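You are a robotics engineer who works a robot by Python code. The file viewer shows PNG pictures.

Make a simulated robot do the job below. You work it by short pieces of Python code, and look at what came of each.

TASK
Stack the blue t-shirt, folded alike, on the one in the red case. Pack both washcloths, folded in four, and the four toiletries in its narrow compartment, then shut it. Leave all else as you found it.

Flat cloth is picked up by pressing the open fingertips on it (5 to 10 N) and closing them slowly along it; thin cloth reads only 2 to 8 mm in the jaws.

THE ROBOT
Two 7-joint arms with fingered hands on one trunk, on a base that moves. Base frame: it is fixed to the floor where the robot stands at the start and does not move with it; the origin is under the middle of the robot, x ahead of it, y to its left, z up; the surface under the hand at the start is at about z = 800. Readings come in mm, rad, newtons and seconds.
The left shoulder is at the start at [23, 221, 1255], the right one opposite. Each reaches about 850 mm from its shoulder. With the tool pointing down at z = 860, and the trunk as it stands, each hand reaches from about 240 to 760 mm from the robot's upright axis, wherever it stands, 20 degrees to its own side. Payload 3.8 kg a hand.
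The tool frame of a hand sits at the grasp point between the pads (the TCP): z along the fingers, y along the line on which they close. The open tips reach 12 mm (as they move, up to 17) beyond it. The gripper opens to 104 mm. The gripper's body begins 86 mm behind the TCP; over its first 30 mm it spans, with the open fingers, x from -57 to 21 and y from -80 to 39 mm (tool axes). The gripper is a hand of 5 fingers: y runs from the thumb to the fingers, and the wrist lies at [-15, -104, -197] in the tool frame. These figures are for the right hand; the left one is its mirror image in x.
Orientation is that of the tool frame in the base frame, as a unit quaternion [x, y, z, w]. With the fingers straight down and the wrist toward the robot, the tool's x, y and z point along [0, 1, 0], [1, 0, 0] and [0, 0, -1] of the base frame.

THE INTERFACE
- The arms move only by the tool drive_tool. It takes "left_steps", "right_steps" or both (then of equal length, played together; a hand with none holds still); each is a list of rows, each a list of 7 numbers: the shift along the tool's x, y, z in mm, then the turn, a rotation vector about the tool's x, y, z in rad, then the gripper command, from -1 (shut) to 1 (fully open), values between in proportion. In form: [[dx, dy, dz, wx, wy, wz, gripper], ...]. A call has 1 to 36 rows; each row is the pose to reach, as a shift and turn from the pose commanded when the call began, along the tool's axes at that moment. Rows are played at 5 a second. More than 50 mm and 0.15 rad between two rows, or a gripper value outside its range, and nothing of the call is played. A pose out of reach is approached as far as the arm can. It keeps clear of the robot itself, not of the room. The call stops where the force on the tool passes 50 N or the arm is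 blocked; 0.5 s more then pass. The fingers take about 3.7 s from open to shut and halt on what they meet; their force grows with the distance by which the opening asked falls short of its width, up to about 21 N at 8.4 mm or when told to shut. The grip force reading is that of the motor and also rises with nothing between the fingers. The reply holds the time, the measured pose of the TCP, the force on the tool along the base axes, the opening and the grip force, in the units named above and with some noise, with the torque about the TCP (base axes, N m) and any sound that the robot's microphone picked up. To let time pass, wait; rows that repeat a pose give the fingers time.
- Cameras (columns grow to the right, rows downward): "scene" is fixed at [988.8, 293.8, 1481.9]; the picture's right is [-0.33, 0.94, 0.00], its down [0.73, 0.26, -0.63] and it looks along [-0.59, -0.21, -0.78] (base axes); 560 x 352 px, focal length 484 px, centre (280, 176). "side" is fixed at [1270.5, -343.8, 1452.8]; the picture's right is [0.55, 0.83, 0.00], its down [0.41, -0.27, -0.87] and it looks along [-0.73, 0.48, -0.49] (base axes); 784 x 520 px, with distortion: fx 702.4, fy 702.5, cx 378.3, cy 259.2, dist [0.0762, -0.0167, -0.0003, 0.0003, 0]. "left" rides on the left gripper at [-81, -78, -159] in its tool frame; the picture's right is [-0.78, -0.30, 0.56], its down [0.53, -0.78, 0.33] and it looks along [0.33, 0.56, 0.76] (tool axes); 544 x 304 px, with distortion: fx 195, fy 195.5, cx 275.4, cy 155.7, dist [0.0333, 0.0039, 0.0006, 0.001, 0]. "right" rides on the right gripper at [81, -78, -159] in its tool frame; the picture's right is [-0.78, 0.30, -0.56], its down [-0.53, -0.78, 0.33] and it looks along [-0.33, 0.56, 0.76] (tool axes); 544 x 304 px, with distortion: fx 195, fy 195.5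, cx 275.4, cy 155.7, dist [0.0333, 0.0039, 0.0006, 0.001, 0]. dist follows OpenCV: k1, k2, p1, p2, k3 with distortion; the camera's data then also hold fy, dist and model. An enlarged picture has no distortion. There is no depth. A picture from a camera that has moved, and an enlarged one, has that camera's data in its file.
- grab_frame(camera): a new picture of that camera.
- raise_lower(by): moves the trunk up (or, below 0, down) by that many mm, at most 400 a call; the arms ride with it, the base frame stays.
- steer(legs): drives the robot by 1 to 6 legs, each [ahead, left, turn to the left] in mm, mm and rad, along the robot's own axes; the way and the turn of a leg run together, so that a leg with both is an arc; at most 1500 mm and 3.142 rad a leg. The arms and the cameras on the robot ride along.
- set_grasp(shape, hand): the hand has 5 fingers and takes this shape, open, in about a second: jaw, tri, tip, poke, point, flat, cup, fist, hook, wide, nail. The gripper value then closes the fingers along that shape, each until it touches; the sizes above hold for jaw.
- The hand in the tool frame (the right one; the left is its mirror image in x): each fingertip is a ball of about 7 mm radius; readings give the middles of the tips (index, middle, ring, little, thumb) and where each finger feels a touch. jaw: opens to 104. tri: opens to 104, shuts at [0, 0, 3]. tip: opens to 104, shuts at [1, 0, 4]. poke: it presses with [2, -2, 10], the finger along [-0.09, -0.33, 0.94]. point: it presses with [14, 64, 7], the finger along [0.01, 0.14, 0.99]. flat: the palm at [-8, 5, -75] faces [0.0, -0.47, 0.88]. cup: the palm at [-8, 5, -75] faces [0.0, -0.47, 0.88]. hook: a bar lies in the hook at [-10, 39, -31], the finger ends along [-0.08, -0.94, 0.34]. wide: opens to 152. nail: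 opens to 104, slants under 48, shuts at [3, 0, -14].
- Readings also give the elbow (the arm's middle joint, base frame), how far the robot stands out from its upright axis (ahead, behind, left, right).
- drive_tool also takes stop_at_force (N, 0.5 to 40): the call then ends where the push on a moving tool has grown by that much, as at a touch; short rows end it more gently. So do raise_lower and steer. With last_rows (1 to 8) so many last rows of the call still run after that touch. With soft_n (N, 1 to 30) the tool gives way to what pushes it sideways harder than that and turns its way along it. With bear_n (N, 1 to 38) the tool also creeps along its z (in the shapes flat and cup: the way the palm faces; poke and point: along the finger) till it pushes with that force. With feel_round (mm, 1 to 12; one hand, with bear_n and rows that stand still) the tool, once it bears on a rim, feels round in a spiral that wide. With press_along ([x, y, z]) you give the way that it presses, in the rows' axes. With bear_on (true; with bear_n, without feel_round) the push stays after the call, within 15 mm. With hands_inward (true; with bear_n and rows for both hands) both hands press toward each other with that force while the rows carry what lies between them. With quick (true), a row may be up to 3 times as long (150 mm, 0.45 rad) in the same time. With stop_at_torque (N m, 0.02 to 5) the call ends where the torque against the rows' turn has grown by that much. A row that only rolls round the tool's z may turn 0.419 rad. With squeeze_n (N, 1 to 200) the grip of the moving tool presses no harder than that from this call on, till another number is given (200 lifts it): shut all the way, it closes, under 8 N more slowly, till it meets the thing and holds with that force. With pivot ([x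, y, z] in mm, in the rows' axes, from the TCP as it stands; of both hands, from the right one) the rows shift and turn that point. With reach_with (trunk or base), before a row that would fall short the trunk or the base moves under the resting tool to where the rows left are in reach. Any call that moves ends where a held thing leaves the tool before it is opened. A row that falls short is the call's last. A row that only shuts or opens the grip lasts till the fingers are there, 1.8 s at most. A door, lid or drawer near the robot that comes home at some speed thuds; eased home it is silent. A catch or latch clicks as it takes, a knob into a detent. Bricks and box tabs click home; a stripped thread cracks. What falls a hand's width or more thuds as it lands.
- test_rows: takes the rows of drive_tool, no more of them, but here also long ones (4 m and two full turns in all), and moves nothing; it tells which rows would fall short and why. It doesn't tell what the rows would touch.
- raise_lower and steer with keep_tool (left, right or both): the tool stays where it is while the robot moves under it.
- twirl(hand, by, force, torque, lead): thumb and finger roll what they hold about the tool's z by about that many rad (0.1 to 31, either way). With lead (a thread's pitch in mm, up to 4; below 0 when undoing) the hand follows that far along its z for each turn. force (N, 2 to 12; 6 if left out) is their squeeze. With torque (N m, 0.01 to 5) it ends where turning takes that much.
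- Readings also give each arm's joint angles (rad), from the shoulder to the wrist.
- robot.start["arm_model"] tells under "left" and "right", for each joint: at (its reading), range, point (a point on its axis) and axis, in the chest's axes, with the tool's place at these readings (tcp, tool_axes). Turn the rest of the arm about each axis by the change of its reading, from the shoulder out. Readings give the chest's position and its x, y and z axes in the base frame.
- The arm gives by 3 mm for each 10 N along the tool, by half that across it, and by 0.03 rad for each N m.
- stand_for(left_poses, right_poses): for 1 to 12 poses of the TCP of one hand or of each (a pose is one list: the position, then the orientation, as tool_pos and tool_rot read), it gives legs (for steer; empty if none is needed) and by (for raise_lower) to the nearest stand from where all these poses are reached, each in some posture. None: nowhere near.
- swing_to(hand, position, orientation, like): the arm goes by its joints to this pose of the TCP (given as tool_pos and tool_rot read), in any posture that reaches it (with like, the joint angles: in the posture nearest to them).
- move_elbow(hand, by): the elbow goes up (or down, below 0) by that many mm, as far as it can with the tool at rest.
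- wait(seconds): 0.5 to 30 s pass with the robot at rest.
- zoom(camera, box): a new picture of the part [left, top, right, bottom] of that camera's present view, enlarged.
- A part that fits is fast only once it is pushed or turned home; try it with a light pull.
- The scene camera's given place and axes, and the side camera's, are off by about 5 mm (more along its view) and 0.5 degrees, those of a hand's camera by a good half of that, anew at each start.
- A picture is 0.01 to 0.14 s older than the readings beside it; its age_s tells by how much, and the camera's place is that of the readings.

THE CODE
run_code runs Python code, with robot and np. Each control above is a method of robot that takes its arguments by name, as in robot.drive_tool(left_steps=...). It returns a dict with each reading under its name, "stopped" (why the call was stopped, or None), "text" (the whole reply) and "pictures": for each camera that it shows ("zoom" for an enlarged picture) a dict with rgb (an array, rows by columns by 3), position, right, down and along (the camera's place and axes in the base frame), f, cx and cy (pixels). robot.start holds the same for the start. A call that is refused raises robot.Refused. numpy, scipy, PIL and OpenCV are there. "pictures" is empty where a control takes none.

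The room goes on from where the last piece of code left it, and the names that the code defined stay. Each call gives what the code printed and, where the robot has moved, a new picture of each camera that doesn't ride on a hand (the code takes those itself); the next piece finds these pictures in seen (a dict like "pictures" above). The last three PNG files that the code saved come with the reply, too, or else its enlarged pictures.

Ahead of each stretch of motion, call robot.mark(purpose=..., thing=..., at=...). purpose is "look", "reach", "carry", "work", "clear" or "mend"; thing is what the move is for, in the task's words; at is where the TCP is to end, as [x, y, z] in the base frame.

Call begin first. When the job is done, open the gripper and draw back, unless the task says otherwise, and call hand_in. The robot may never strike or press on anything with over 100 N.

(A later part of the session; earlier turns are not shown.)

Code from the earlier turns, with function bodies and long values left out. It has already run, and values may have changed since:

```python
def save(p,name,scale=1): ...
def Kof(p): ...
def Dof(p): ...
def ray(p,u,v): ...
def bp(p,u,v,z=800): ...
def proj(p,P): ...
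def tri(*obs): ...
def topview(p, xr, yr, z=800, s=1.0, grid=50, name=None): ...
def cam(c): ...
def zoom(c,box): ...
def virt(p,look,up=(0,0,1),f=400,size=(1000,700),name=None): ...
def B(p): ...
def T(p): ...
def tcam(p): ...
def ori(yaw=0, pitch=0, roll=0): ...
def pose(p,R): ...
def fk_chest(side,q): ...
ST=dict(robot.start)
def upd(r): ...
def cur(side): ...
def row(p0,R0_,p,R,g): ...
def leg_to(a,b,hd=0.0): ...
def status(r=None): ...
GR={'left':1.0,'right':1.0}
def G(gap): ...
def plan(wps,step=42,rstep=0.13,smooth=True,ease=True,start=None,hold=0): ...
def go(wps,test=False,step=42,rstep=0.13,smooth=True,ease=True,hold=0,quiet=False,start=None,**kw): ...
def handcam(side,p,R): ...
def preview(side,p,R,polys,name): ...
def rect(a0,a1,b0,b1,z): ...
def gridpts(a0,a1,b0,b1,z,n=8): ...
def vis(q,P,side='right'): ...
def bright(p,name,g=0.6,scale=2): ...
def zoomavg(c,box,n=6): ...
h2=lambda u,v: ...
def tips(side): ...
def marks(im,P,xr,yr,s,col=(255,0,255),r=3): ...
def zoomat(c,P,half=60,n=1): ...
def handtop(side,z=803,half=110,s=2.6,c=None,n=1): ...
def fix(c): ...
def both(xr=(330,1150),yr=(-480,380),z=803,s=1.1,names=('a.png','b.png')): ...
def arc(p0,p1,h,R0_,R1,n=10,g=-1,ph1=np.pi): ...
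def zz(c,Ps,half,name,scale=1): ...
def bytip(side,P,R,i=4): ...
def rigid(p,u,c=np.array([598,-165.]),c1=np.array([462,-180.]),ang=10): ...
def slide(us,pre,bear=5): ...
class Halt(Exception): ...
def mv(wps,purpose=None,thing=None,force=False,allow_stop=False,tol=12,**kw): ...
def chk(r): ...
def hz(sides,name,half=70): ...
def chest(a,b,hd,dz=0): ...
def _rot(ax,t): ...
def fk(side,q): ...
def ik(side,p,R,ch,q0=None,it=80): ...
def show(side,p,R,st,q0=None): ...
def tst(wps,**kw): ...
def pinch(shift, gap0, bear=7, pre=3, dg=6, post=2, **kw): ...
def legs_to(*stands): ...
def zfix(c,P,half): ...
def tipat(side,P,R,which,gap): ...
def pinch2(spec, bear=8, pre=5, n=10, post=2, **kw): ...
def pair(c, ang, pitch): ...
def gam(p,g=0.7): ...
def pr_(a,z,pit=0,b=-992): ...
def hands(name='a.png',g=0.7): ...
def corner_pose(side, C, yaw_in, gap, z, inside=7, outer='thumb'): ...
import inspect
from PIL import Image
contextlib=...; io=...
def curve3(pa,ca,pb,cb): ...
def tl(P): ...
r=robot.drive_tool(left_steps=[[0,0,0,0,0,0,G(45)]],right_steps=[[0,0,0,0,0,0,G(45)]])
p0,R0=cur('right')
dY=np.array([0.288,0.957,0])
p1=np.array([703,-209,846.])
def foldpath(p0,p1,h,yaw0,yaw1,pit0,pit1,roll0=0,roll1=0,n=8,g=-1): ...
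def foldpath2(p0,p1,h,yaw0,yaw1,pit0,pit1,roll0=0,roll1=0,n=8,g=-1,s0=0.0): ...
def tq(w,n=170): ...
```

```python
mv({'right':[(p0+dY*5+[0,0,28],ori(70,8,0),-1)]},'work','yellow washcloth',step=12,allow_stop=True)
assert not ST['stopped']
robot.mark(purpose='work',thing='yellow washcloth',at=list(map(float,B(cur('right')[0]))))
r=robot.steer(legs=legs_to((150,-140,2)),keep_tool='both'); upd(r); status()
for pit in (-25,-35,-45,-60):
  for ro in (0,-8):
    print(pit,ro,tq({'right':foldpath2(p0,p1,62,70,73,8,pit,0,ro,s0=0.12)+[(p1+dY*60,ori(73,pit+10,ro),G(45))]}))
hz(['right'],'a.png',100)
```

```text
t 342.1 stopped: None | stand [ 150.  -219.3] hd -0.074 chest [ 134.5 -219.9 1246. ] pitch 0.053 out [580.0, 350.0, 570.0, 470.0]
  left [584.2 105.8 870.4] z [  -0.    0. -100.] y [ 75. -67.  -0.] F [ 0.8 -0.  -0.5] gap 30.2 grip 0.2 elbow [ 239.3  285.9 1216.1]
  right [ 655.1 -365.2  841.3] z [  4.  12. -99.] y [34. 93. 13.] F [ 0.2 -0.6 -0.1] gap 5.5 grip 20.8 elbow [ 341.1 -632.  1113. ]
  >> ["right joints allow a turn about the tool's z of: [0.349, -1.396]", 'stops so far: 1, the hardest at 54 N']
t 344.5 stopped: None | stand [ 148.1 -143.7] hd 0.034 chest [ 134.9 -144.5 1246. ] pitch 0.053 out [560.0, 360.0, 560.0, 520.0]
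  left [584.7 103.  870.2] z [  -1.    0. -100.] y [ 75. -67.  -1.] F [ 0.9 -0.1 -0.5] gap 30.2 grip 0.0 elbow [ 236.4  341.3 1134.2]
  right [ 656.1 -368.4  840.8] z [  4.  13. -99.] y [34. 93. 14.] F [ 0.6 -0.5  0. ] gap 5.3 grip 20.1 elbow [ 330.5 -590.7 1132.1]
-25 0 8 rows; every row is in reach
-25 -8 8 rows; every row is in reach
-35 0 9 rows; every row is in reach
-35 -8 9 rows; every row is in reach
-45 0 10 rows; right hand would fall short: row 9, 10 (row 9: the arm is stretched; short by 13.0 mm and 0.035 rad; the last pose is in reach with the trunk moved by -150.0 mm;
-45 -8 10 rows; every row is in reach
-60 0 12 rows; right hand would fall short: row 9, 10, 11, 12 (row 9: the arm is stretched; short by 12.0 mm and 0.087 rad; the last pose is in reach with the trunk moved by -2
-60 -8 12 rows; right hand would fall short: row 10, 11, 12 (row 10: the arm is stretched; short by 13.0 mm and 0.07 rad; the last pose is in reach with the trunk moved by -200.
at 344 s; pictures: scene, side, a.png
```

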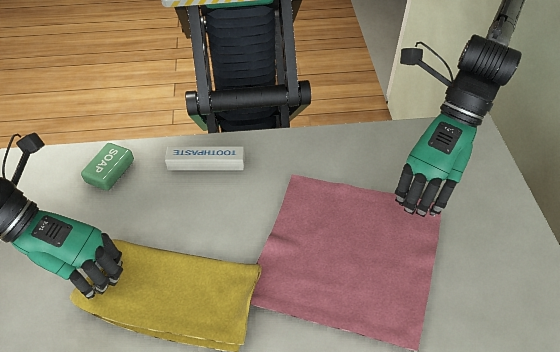

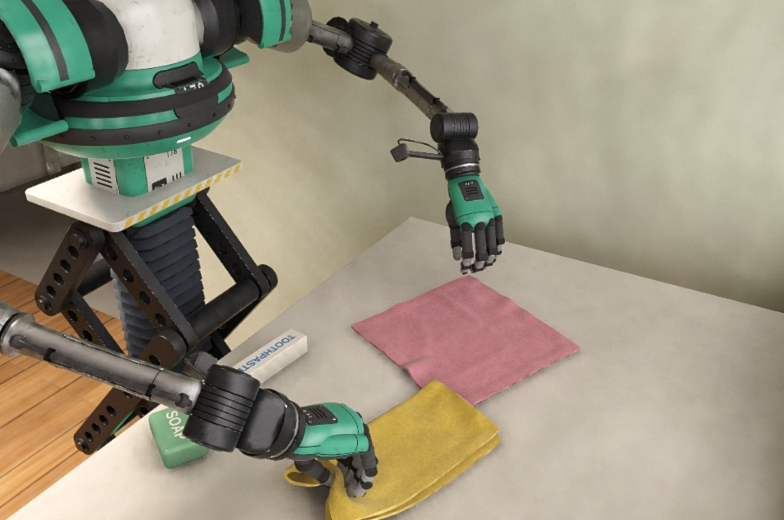

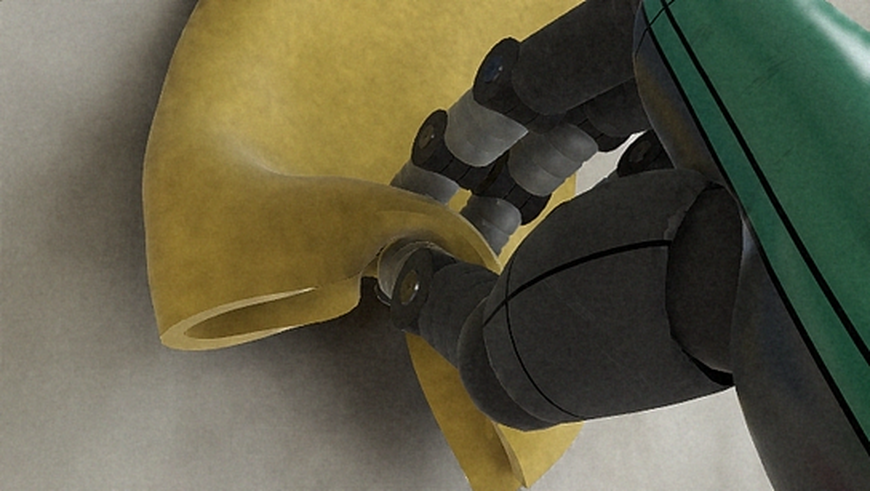

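```python
p1=np.array([703,-209,853.])
mv({'right':foldpath2(p0+[0,0,4],p1,62,70,73,8,-38,0,-4,s0=0.12)},'work','yellow washcloth',step=18,allow_stop=True)
both((540,820),(-420,-80),812,3,names=('b.png','c.png'))
zz('side',[(700,-230,830)],110,'a.png',scale=1.3)
```

```text
t 347.5 stopped: None | stand [ 148.1 -143.7] hd 0.034 chest [ 134.5 -143.1 1246.2] pitch 0.053 out [630.0, 360.0, 560.0, 360.0]
  left [584.6 104.2 870. ] z [  -1.   -0. -100.] y [ 75. -67.  -0.] F [ 0.9 -0.1  0. ] gap 30.2 grip 0.1 elbow [ 235.3  341.8 1134.2]
  right [ 702.9 -208.1  852.8] z [-12. -61. -78.] y [ 23.  75. -62.] F [ 0.  -0.9  0. ] gap 3.2 grip 20.9 elbow [ 462.1 -362.9 1154.9]
  >> ["right joints allow a turn about the tool's z of: [1.92, -0.175]", 'stops so far: 1, the hardest at 54 N']
at 348 s; pictures: scene, side, b.png, c.png, a.png
```

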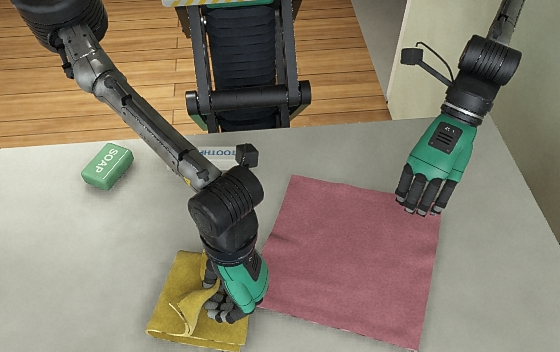

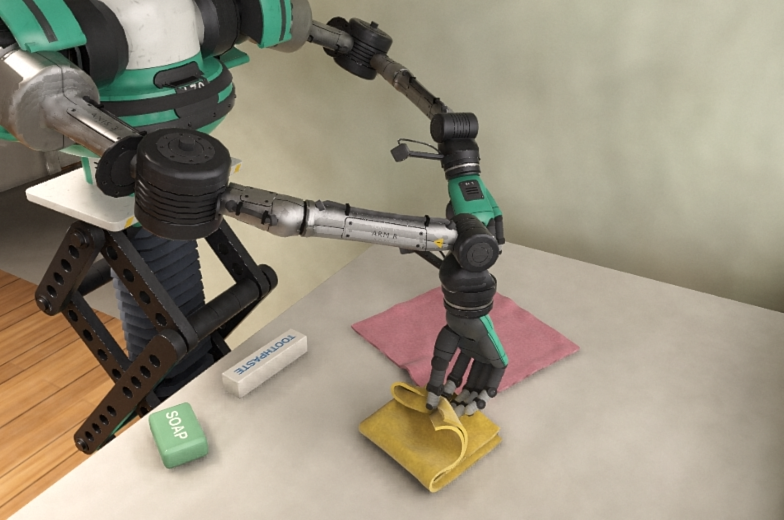

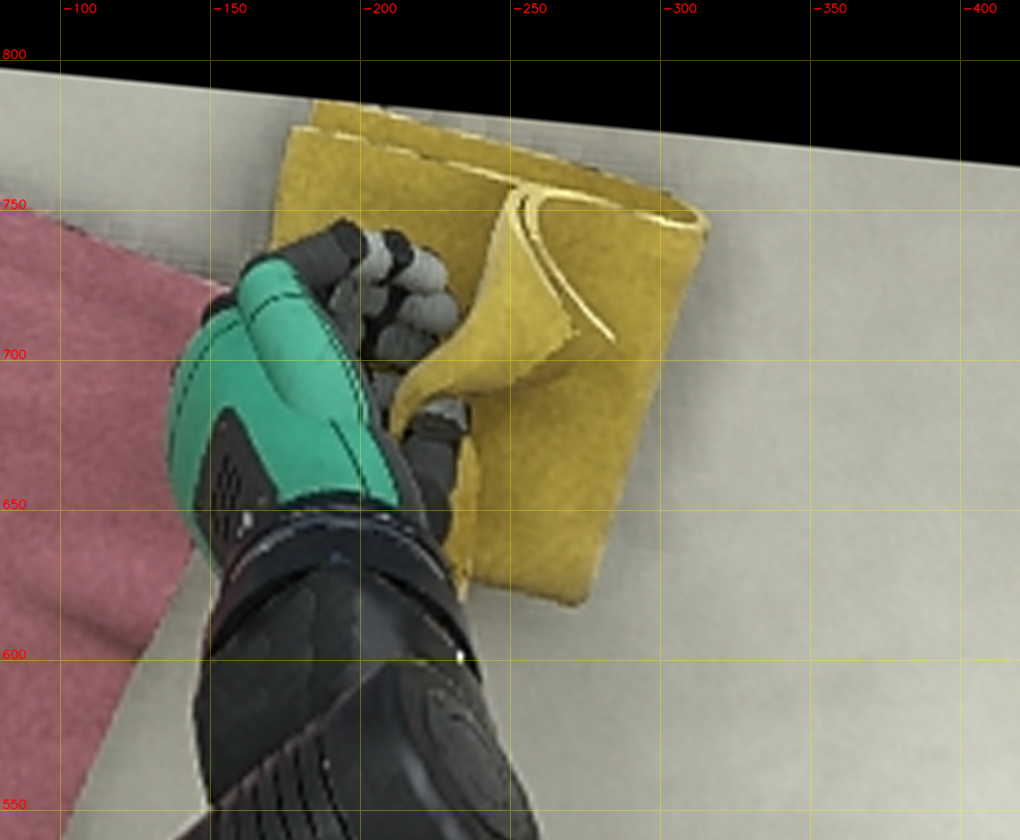

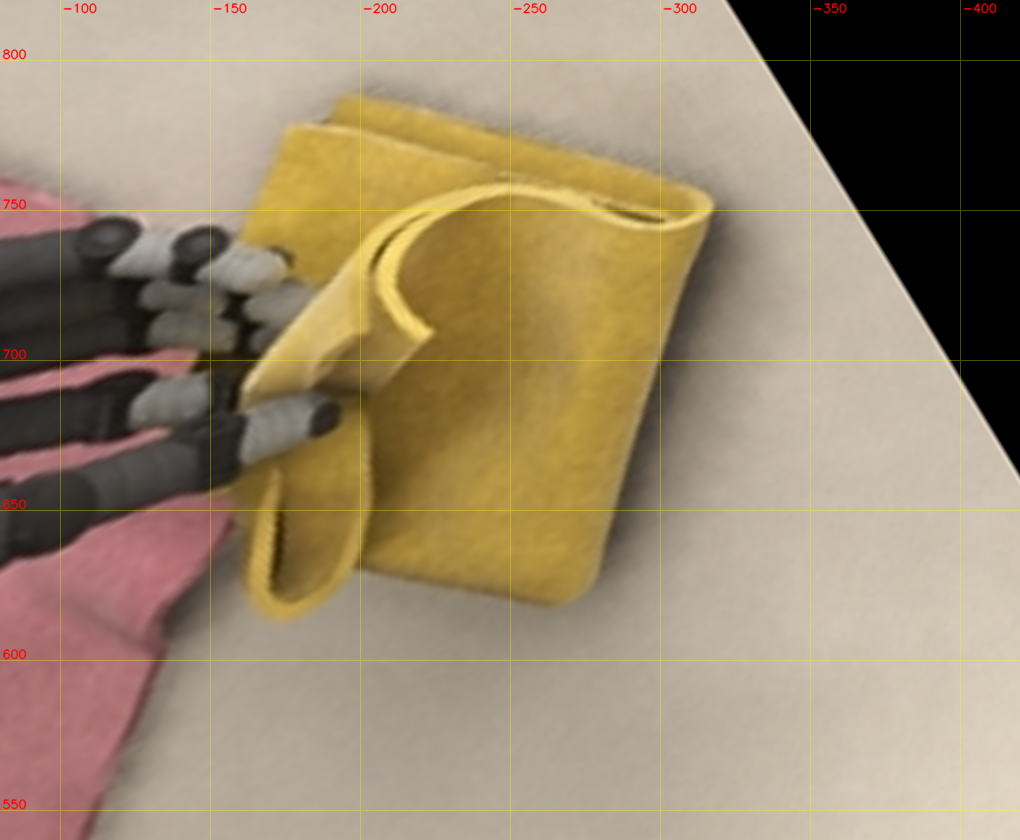

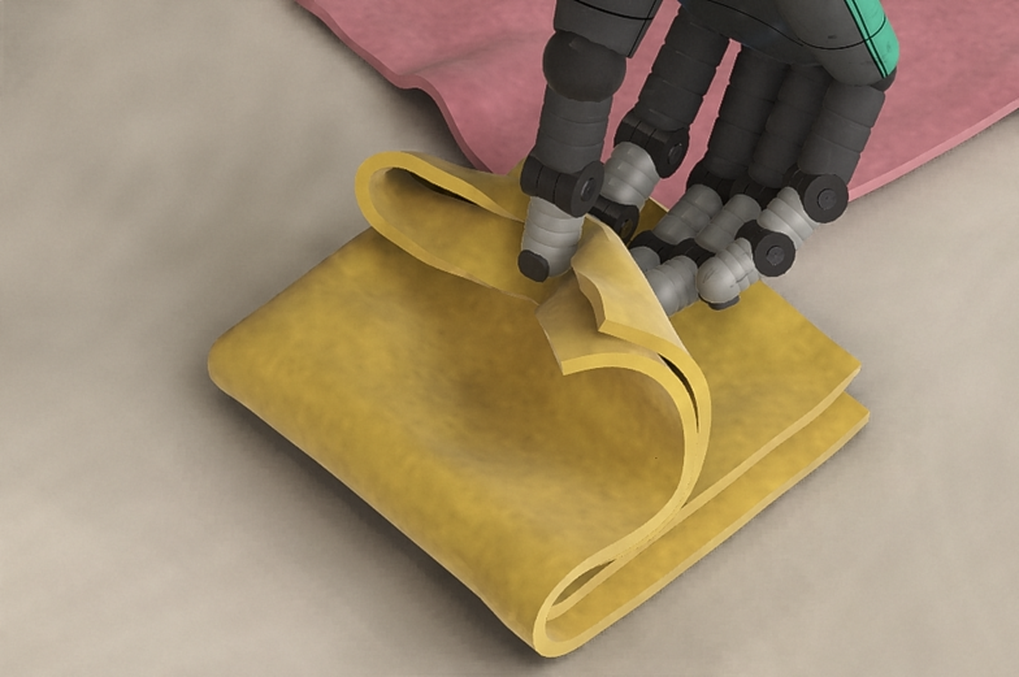

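```python
Rf=ori(73,-38,-4)
mv({'right':[(p1+dY*22+[0,0,-3],Rf,-1)]},'work','yellow washcloth',step=10,allow_stop=True)
assert not ST['stopped']
robot.mark(purpose='clear',thing='yellow washcloth',at=list(map(float,B(p1+dY*90+[0,0,30]))))
r=robot.drive_tool(right_steps=[[0,0,0,0,0,0,G(28)]]); GR['right']=G(28); upd(r)
zz('side',[(700,-230,830)],110,'a.png',scale=1.3)
w={'right':[(p1+dY*50+[0,0,-2],ori(73,-32,-4),G(34)),(p1+dY*90+[0,0,4],ori(68,-22,-6),G(34))]}
print(tq(w))
```

```text
t 348.9 stopped: None | stand [ 148.1 -143.7] hd 0.034 chest [ 134.4 -143.3 1246.2] pitch 0.053 out [640.0, 360.0, 560.0, 360.0]
  left [584.6 104.2 870. ] z [  -1.   -0. -100.] y [ 75. -67.  -0.] F [ 1.   0.3 -0.1] gap 30.2 grip 0.0 elbow [ 235.3  341.8 1134.2]
  right [ 709.2 -188.2  849.9] z [-11. -61. -79.] y [ 23.  75. -61.] F [-0.  -1.   0.3] gap 3.0 grip 21.0 elbow [ 460.1 -334.3 1154.1]
  >> ["right joints allow a turn about the tool's z of: [1.92, -0.175]", 'stops so far: 1, the hardest at 54 N']
4 rows; every row is in reach
at 351 s; pictures: scene, side, a.png
```

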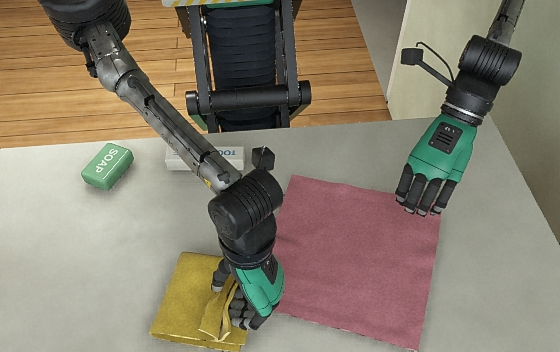

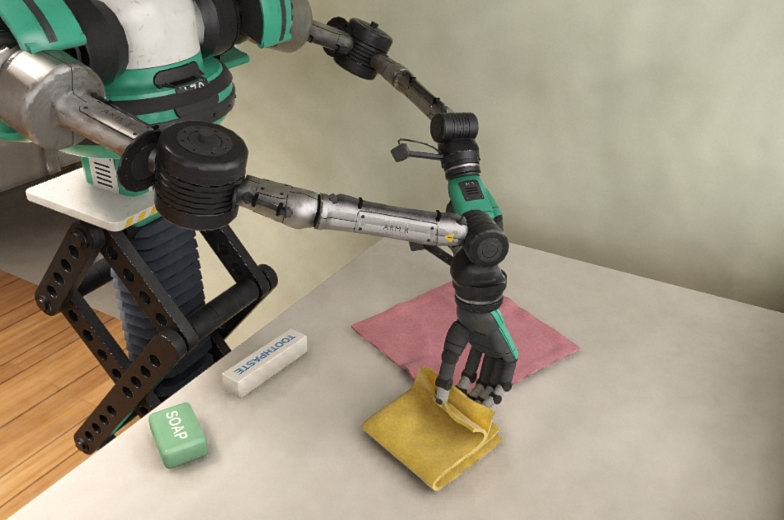

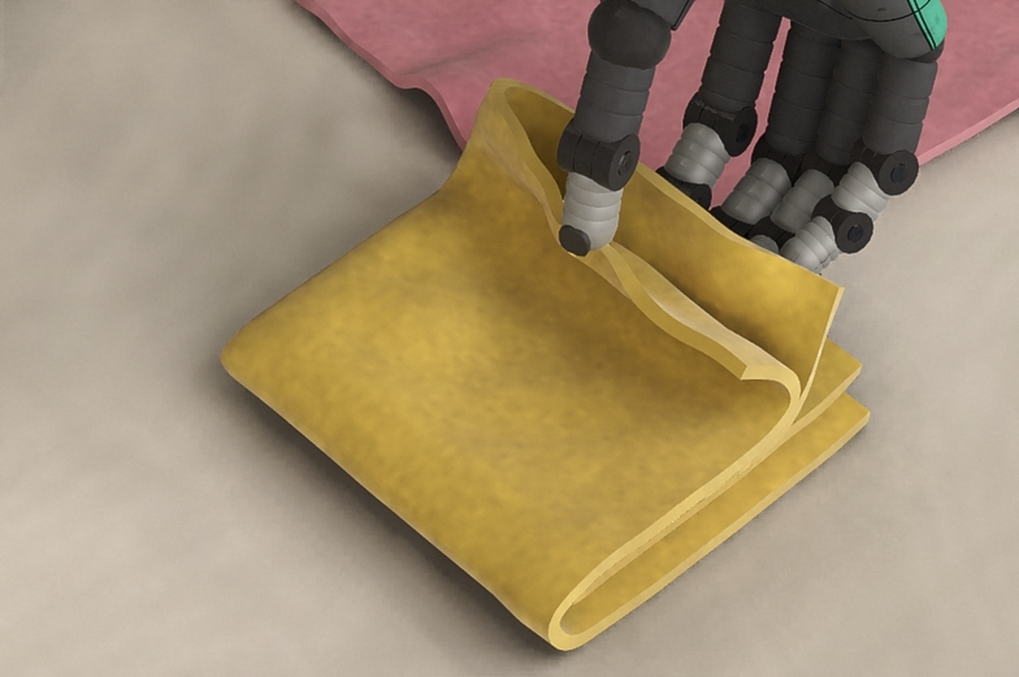

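```python
w={'right':[(p1+dY*26+[0,0,2],ori(73,-38,-4),G(52)),(p1+dY*30+[0,0,2],ori(73,-37,-4),G(56)),(p1+dY*62+[0,0,2],ori(73,-28,-4),G(56)),(p1+dY*95+[0,0,14],ori(66,-18,-6),G(50))]}
mv(w,'clear','yellow washcloth',step=9,allow_stop=True)
zz('side',[(700,-210,830)],110,'a.png',scale=1.3)
both((540,820),(-380,-40),816,3,names=('b.png','c.png'))
```

```text
t 353.1 stopped: None | stand [ 148.1 -143.7] hd 0.034 chest [ 134.4 -143.  1246.5] pitch 0.052 out [660.0, 360.0, 560.0, 360.0]
  left [584.6 104.3 869.8] z [  -1.   -0. -100.] y [ 75. -67.  -0.] F [ 0.5  0.1 -0.4] gap 30.2 grip 0.0 elbow [ 235.3  341.8 1134.2]
  right [ 730.3 -118.   867.3] z [ -3. -32. -95.] y [ 39.  87. -31.] F [ 0.3 -1.1 -0.1] gap 50.9 grip 0.0 elbow [ 460.5 -357.3 1151.9]
  >> ["right joints allow a turn about the tool's z of: [1.745, -0.349]", 'stops so far: 1, the hardest at 54 N']
at 353 s; pictures: scene, side, a.png, b.png, c.png
```

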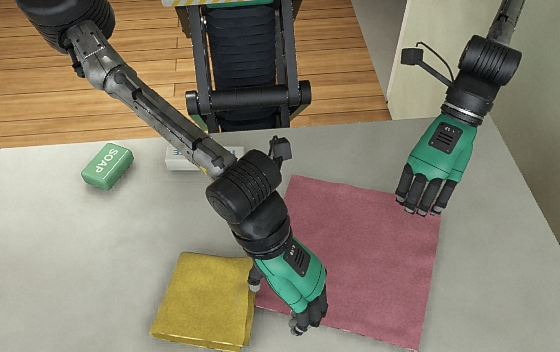

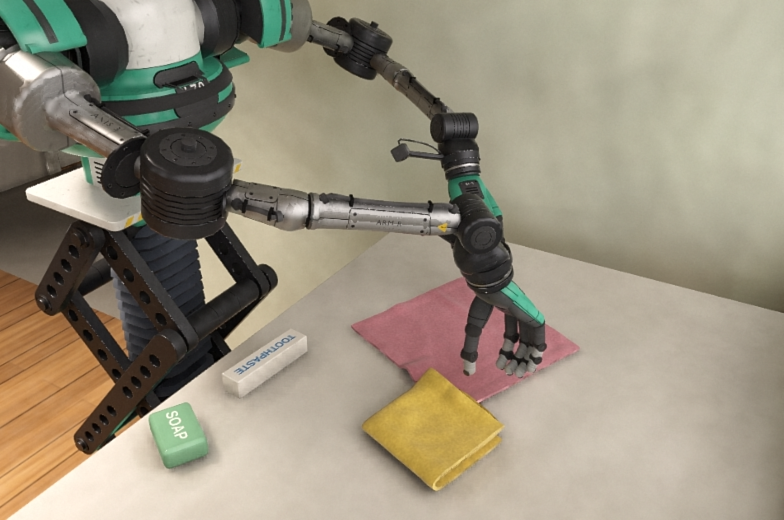

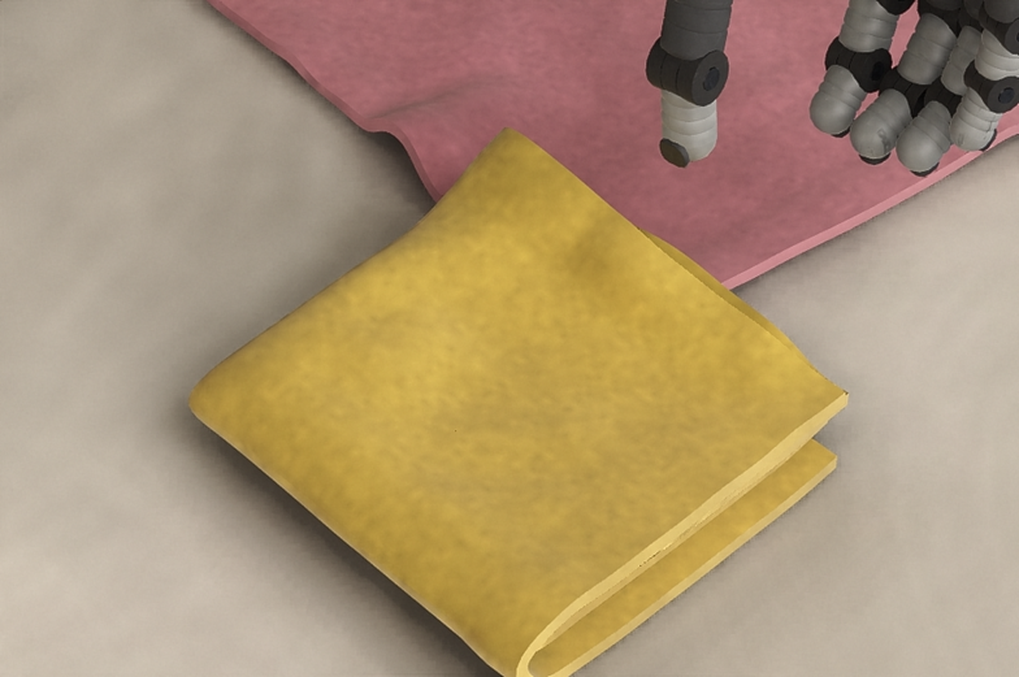

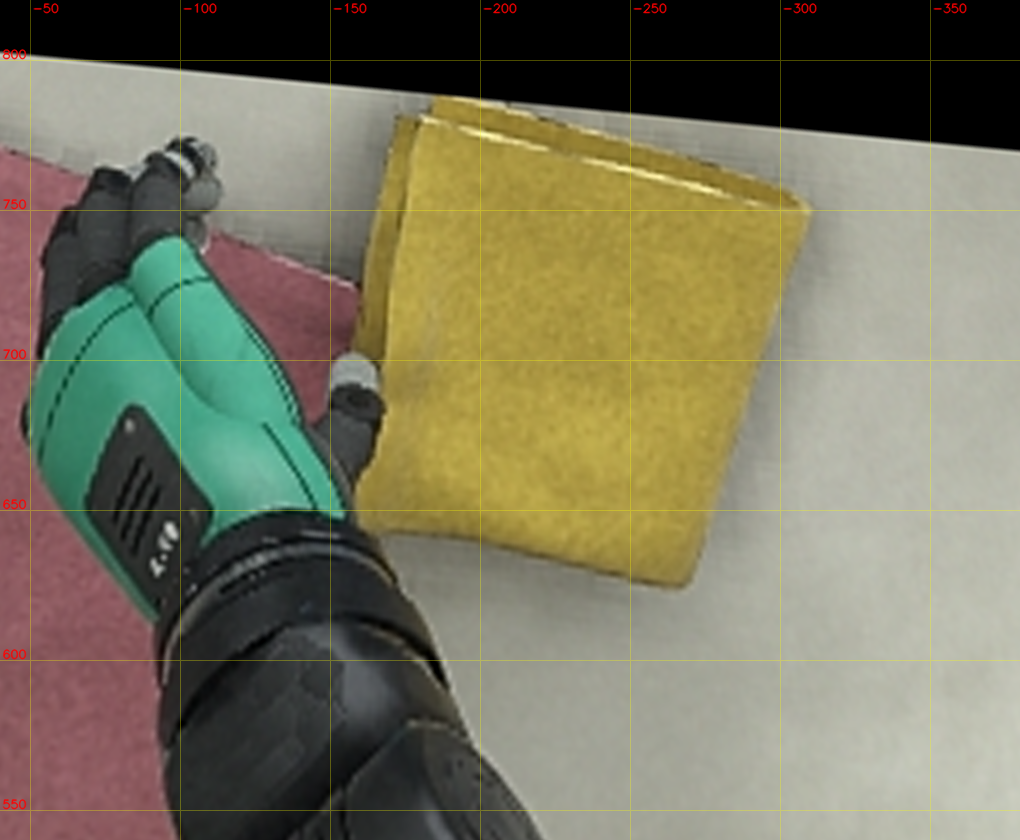

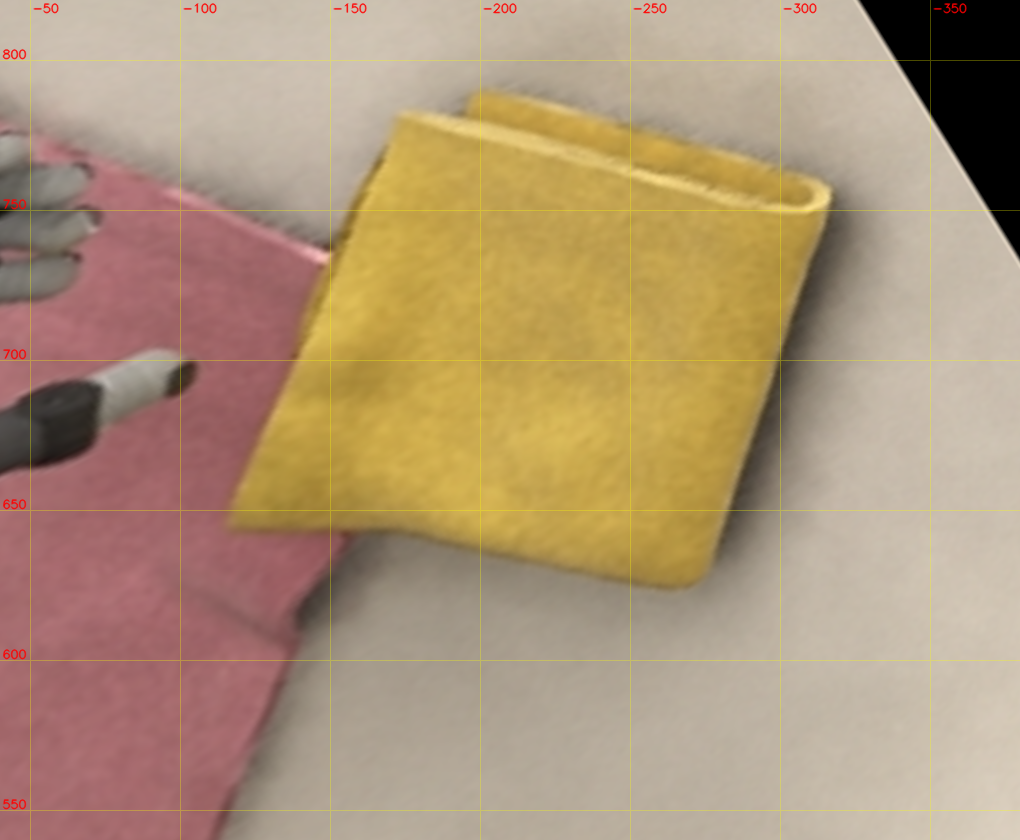

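```python
def hd(y): return np.array([np.cos(np.radians(y)),np.sin(np.radians(y)),0])
Cc=np.array([476,-78,0.]); Bc=np.array([563,179,0.]); uP=hd(-24); vP=hd(71)
yr_,yl_=-5,-42
thR=Cc+uP*6+vP*15+[0,8,0]; thL=Bc+uP*6-vP*15
pR_=thR+hd(yr_)*21.5+[0,0,822]; pL_=thL+hd(yl_)*21.5+[0,0,816]
print(pR_,pL_)
w={'right':[((640,-90,875),ori(40,-8,0),G(40)),(pR_+[10,0,30],ori(yr_,0,0),G(28)),(pR_,ori(yr_,0,0),G(28))],
   'left':[((584,115,865),ori(-42,0,0),G(28)),(pL_+[0,0,25],ori(yl_,0,0),G(28)),(pL_,ori(yl_,0,0),G(28))]}
print(tq(w,400))
both((440,860),(-340,240),803,2.2,names=('a.png','b.png'))
```

```text
[507.8 -60.1 822. ] [579.6 148.  816. ]
12 rows; every row is in reach
at 353 s; pictures: scene, side, a.png, b.png
```

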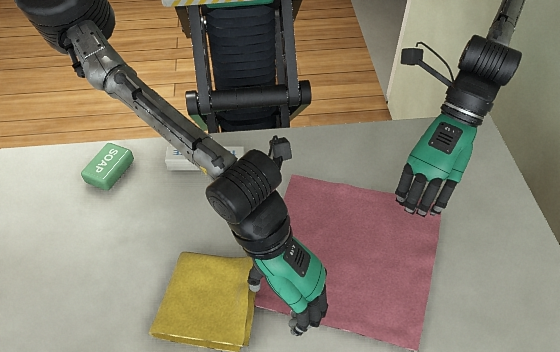

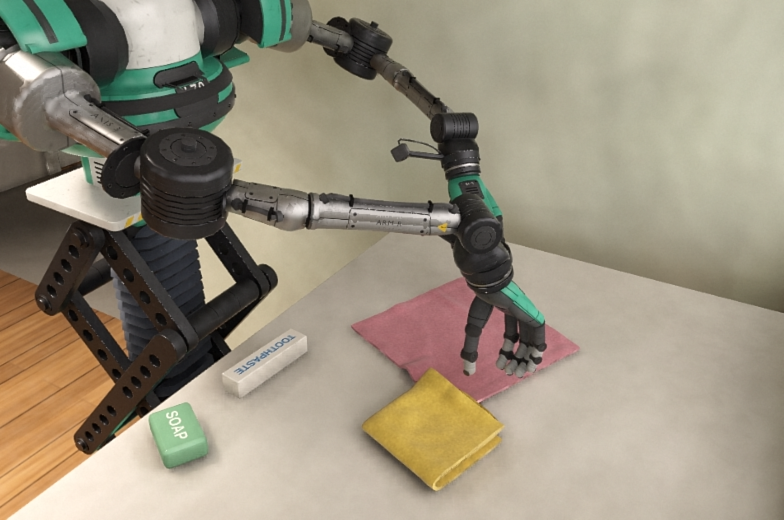

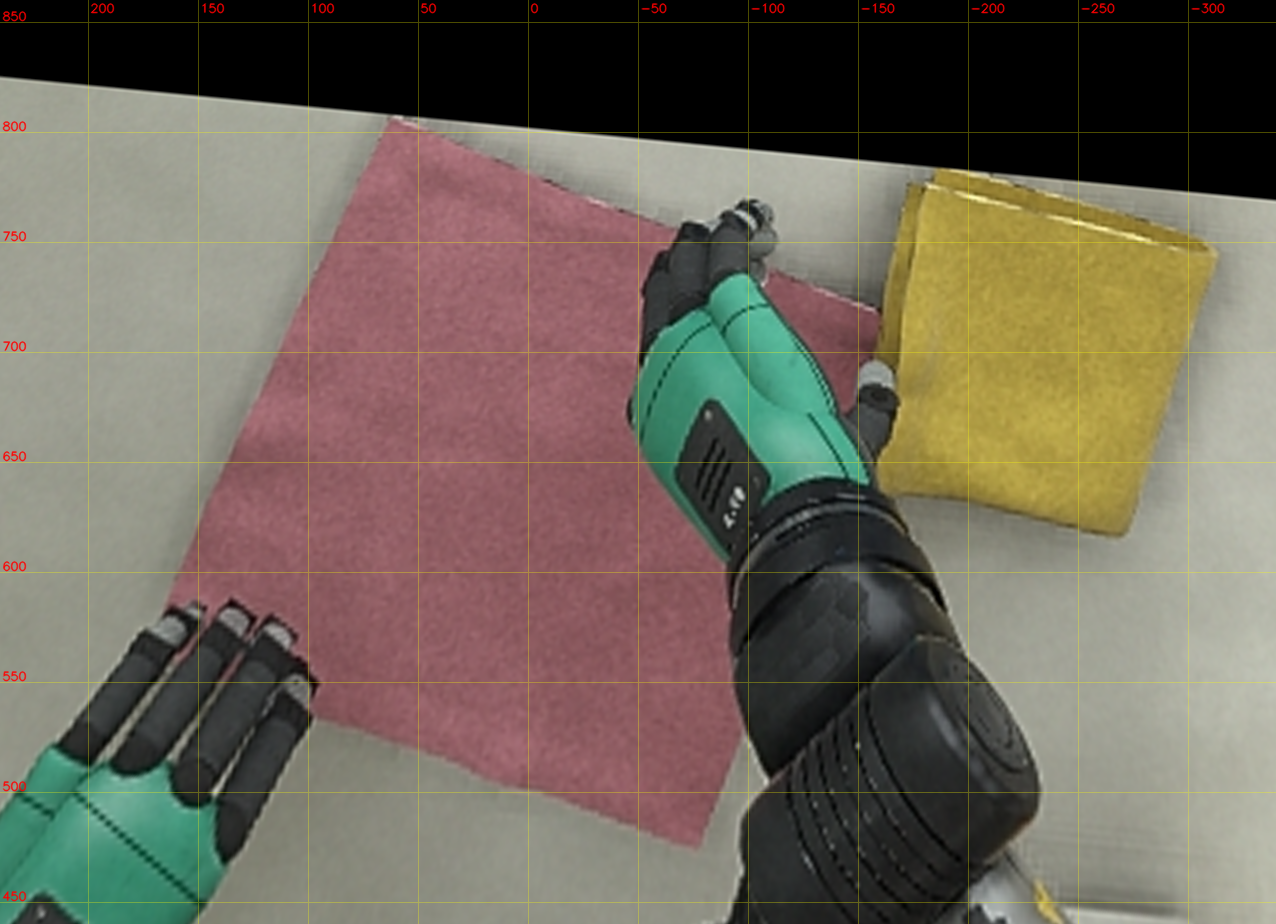

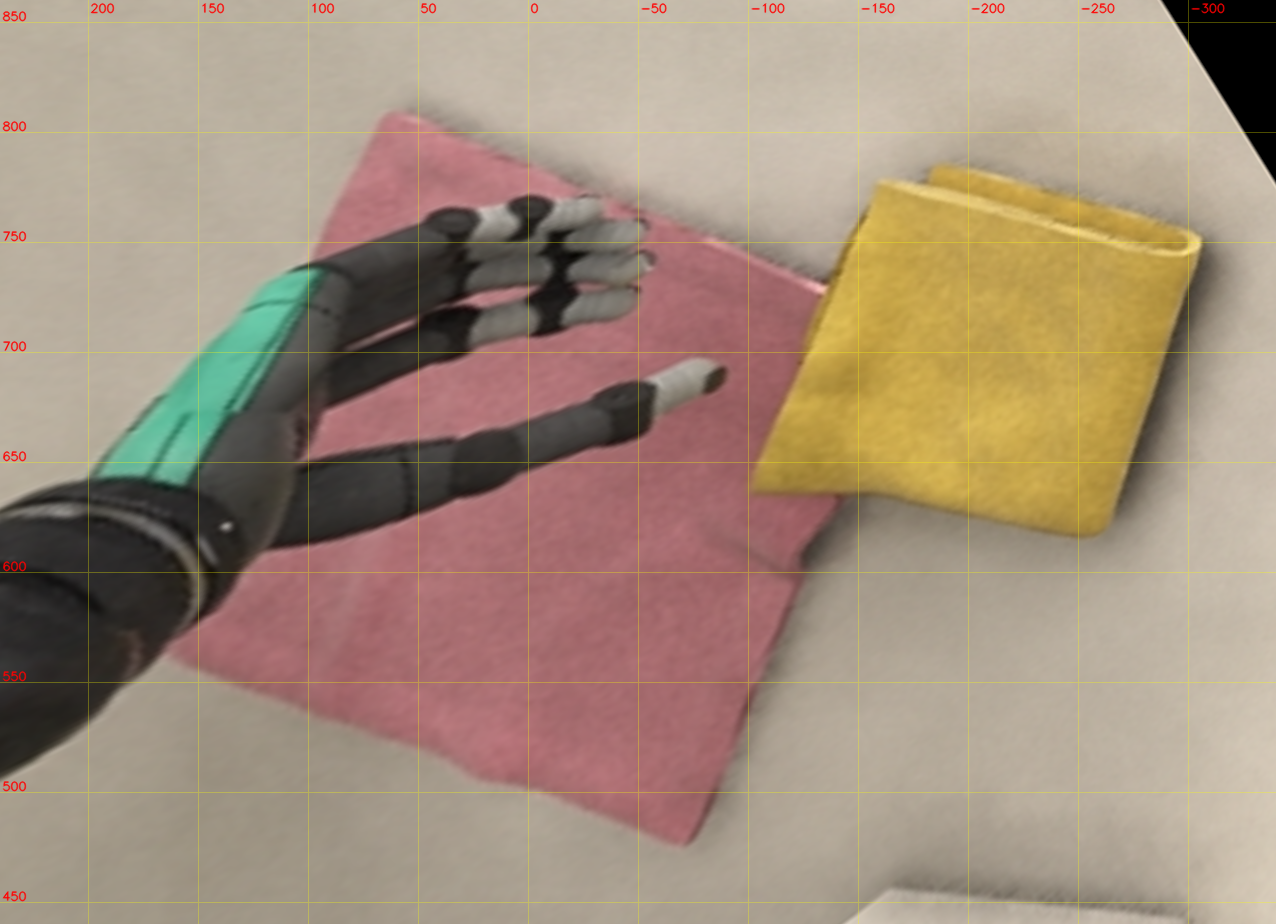

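```python
mv(w,'reach','pink washcloth',step=26,allow_stop=True)
a=handtop('left',803,60,5); b=handtop('right',803,60,5)
Image.fromarray(np.hstack([a,b])).save('a.png')
print(tips('left'),tips('right'))
```

```text
t 356.3 stopped: None | stand [ 148.1 -143.7] hd 0.034 chest [ 134.3 -143.2 1246.7] pitch 0.052 out [510.0, 360.0, 560.0, 360.0]
  left [579.3 147.7 815.9] z [   0.   -0. -100.] y [ 74. -67.   0.] F [ 0.6 -0.2 -0.2] gap 26.8 grip 0.1 elbow [ 224.8  342.4 1128.9]
  right [507.4 -60.8 821.2] z [   0.   -0. -100.] y [100.  -9.   0.] F [-0.1 -0.4 -0.3] gap 30.2 grip 0.1 elbow [ 409.5 -393.6 1061.1]
  >> ["left joints allow a turn about the tool's z of: [2.793, -3.142]", "right joints allow a turn about the tool's z of: [1.396, -1.571]", 'stops so far: 1, the hardest at 54 N']
Traceback (most recent call last):
  File "code148", line 4, in <module>
    Image.fromarray(np.hstack([a,b])).save('a.png')
                    ~~~~~~~~~^^^^^^^
ValueError: all the input array dimensions except for the concatenation axis must match exactly, but along dimension 0, the array at index 0 has size 600 and the array at index 1 has size 601
at 356 s; pictures: scene, side, 899_zoom.png, 901_zoom.png
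```

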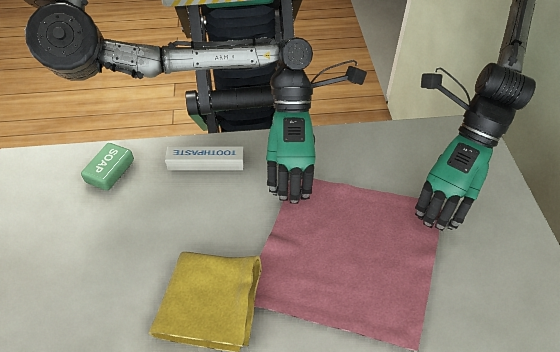

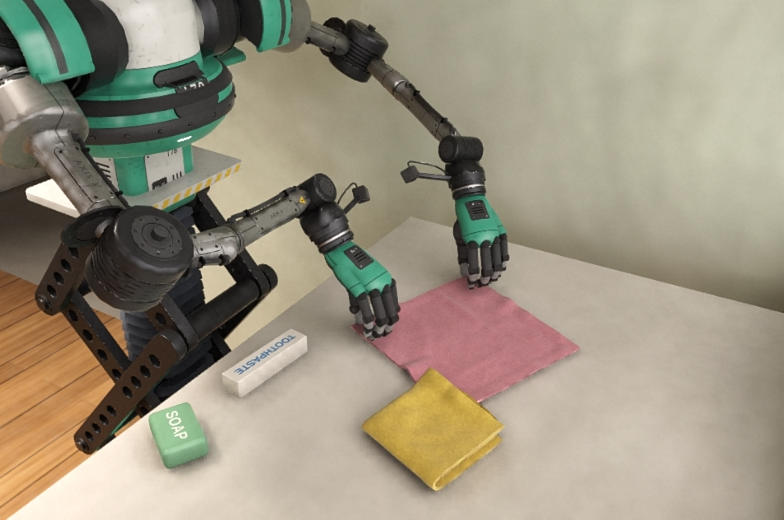

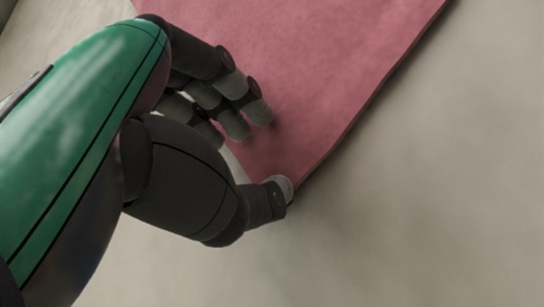

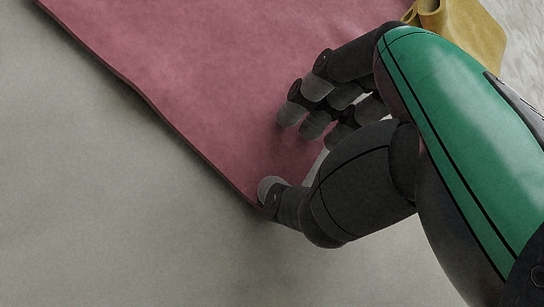

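```python
Image.fromarray(np.hstack([a[:600,:600],b[:600,:600]])).save('a.png')
```

```text
at 356 s; pictures: a.png
```

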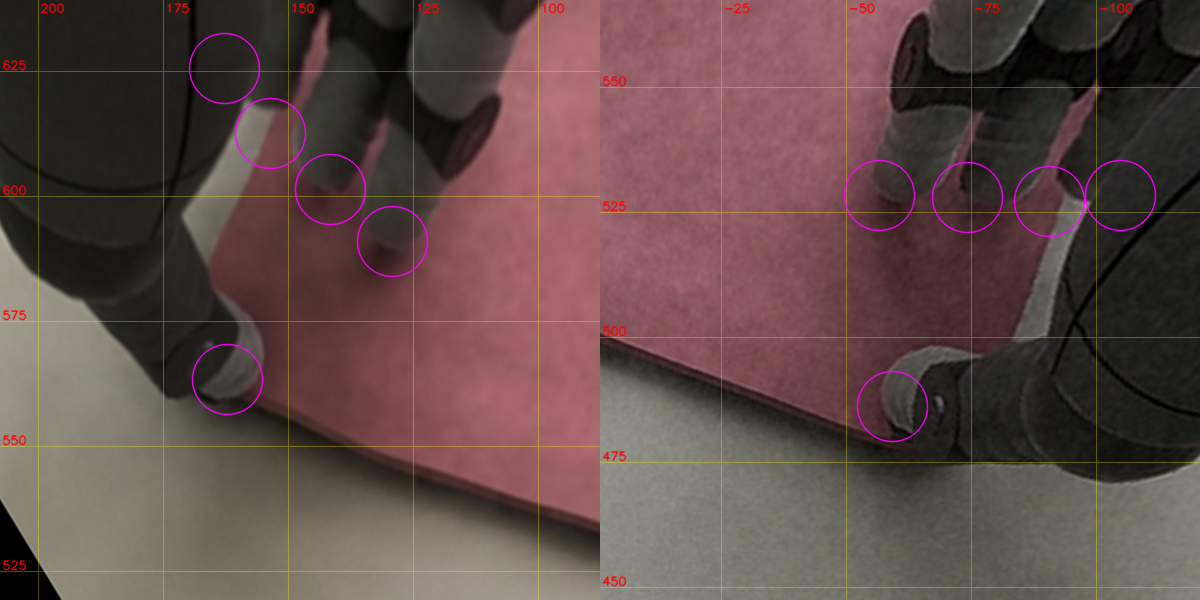

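```python
mv({'left':[(cur('left')[0]+hd(-30)*5+[0,0,-1],ori(yl_,0,0),G(30))]},'reach','pink washcloth',step=10)
pinch2({'left':(30,-14,0),'right':(30,-14,0)},bear=7,pre=4,n=5)
hz(['left','right'],'a.png',60)
both((420,860),(-340,240),803,2.2,names=('b.png','c.png'))
```

```text
t 356.9 stopped: None | stand [ 148.1 -143.7] hd 0.034 chest [ 134.5 -143.3 1246.6] pitch 0.052 out [520.0, 360.0, 550.0, 360.0]
  left [583.6 144.9 815.3] z [   0.    1. -100.] y [ 75. -66.  -0.] F [ 0.6 -0.4 -0.1] gap 28.1 grip 0.1 elbow [ 227.9  339.7 1126. ]
  right [507.6 -60.7 821.2] z [  -0.   -0. -100.] y [100.  -9.  -0.] F [-0.3 -0.5 -0.3] gap 30.2 grip 0.0 elbow [ 409.5 -393.6 1061.1]
  >> ["left joints allow a turn about the tool's z of: [2.793, -3.142]", 'stops so far: 1, the hardest at 54 N']
t 359.6 stopped: None | stand [ 148.1 -143.7] hd 0.034 chest [ 133.1 -144.4 1246.7] pitch 0.051 out [500.0, 360.0, 560.0, 360.0]
  left [574.2 151.6 811.1] z [   0.   -0. -100.] y [ 75. -67.   1.] F [ 1.  -3.   7.8] gap 9.9 grip 20.3 elbow [ 220.9  343.9 1131. ]
  right [495.3 -59.1 816.9] z [   1.    0. -100.] y [100.  -9.   1.] F [2.9 1.4 8. ] gap 11.8 grip 21.3 elbow [ 404.9 -391.5 1055. ]
  >> ['left_mean force: [2.48, -2.12, 7.82]', 'right_mean force: [1.94, 2.37, 8.46]']
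at 360 s; pictures: scene, side, a.png, b.png, c.png
```

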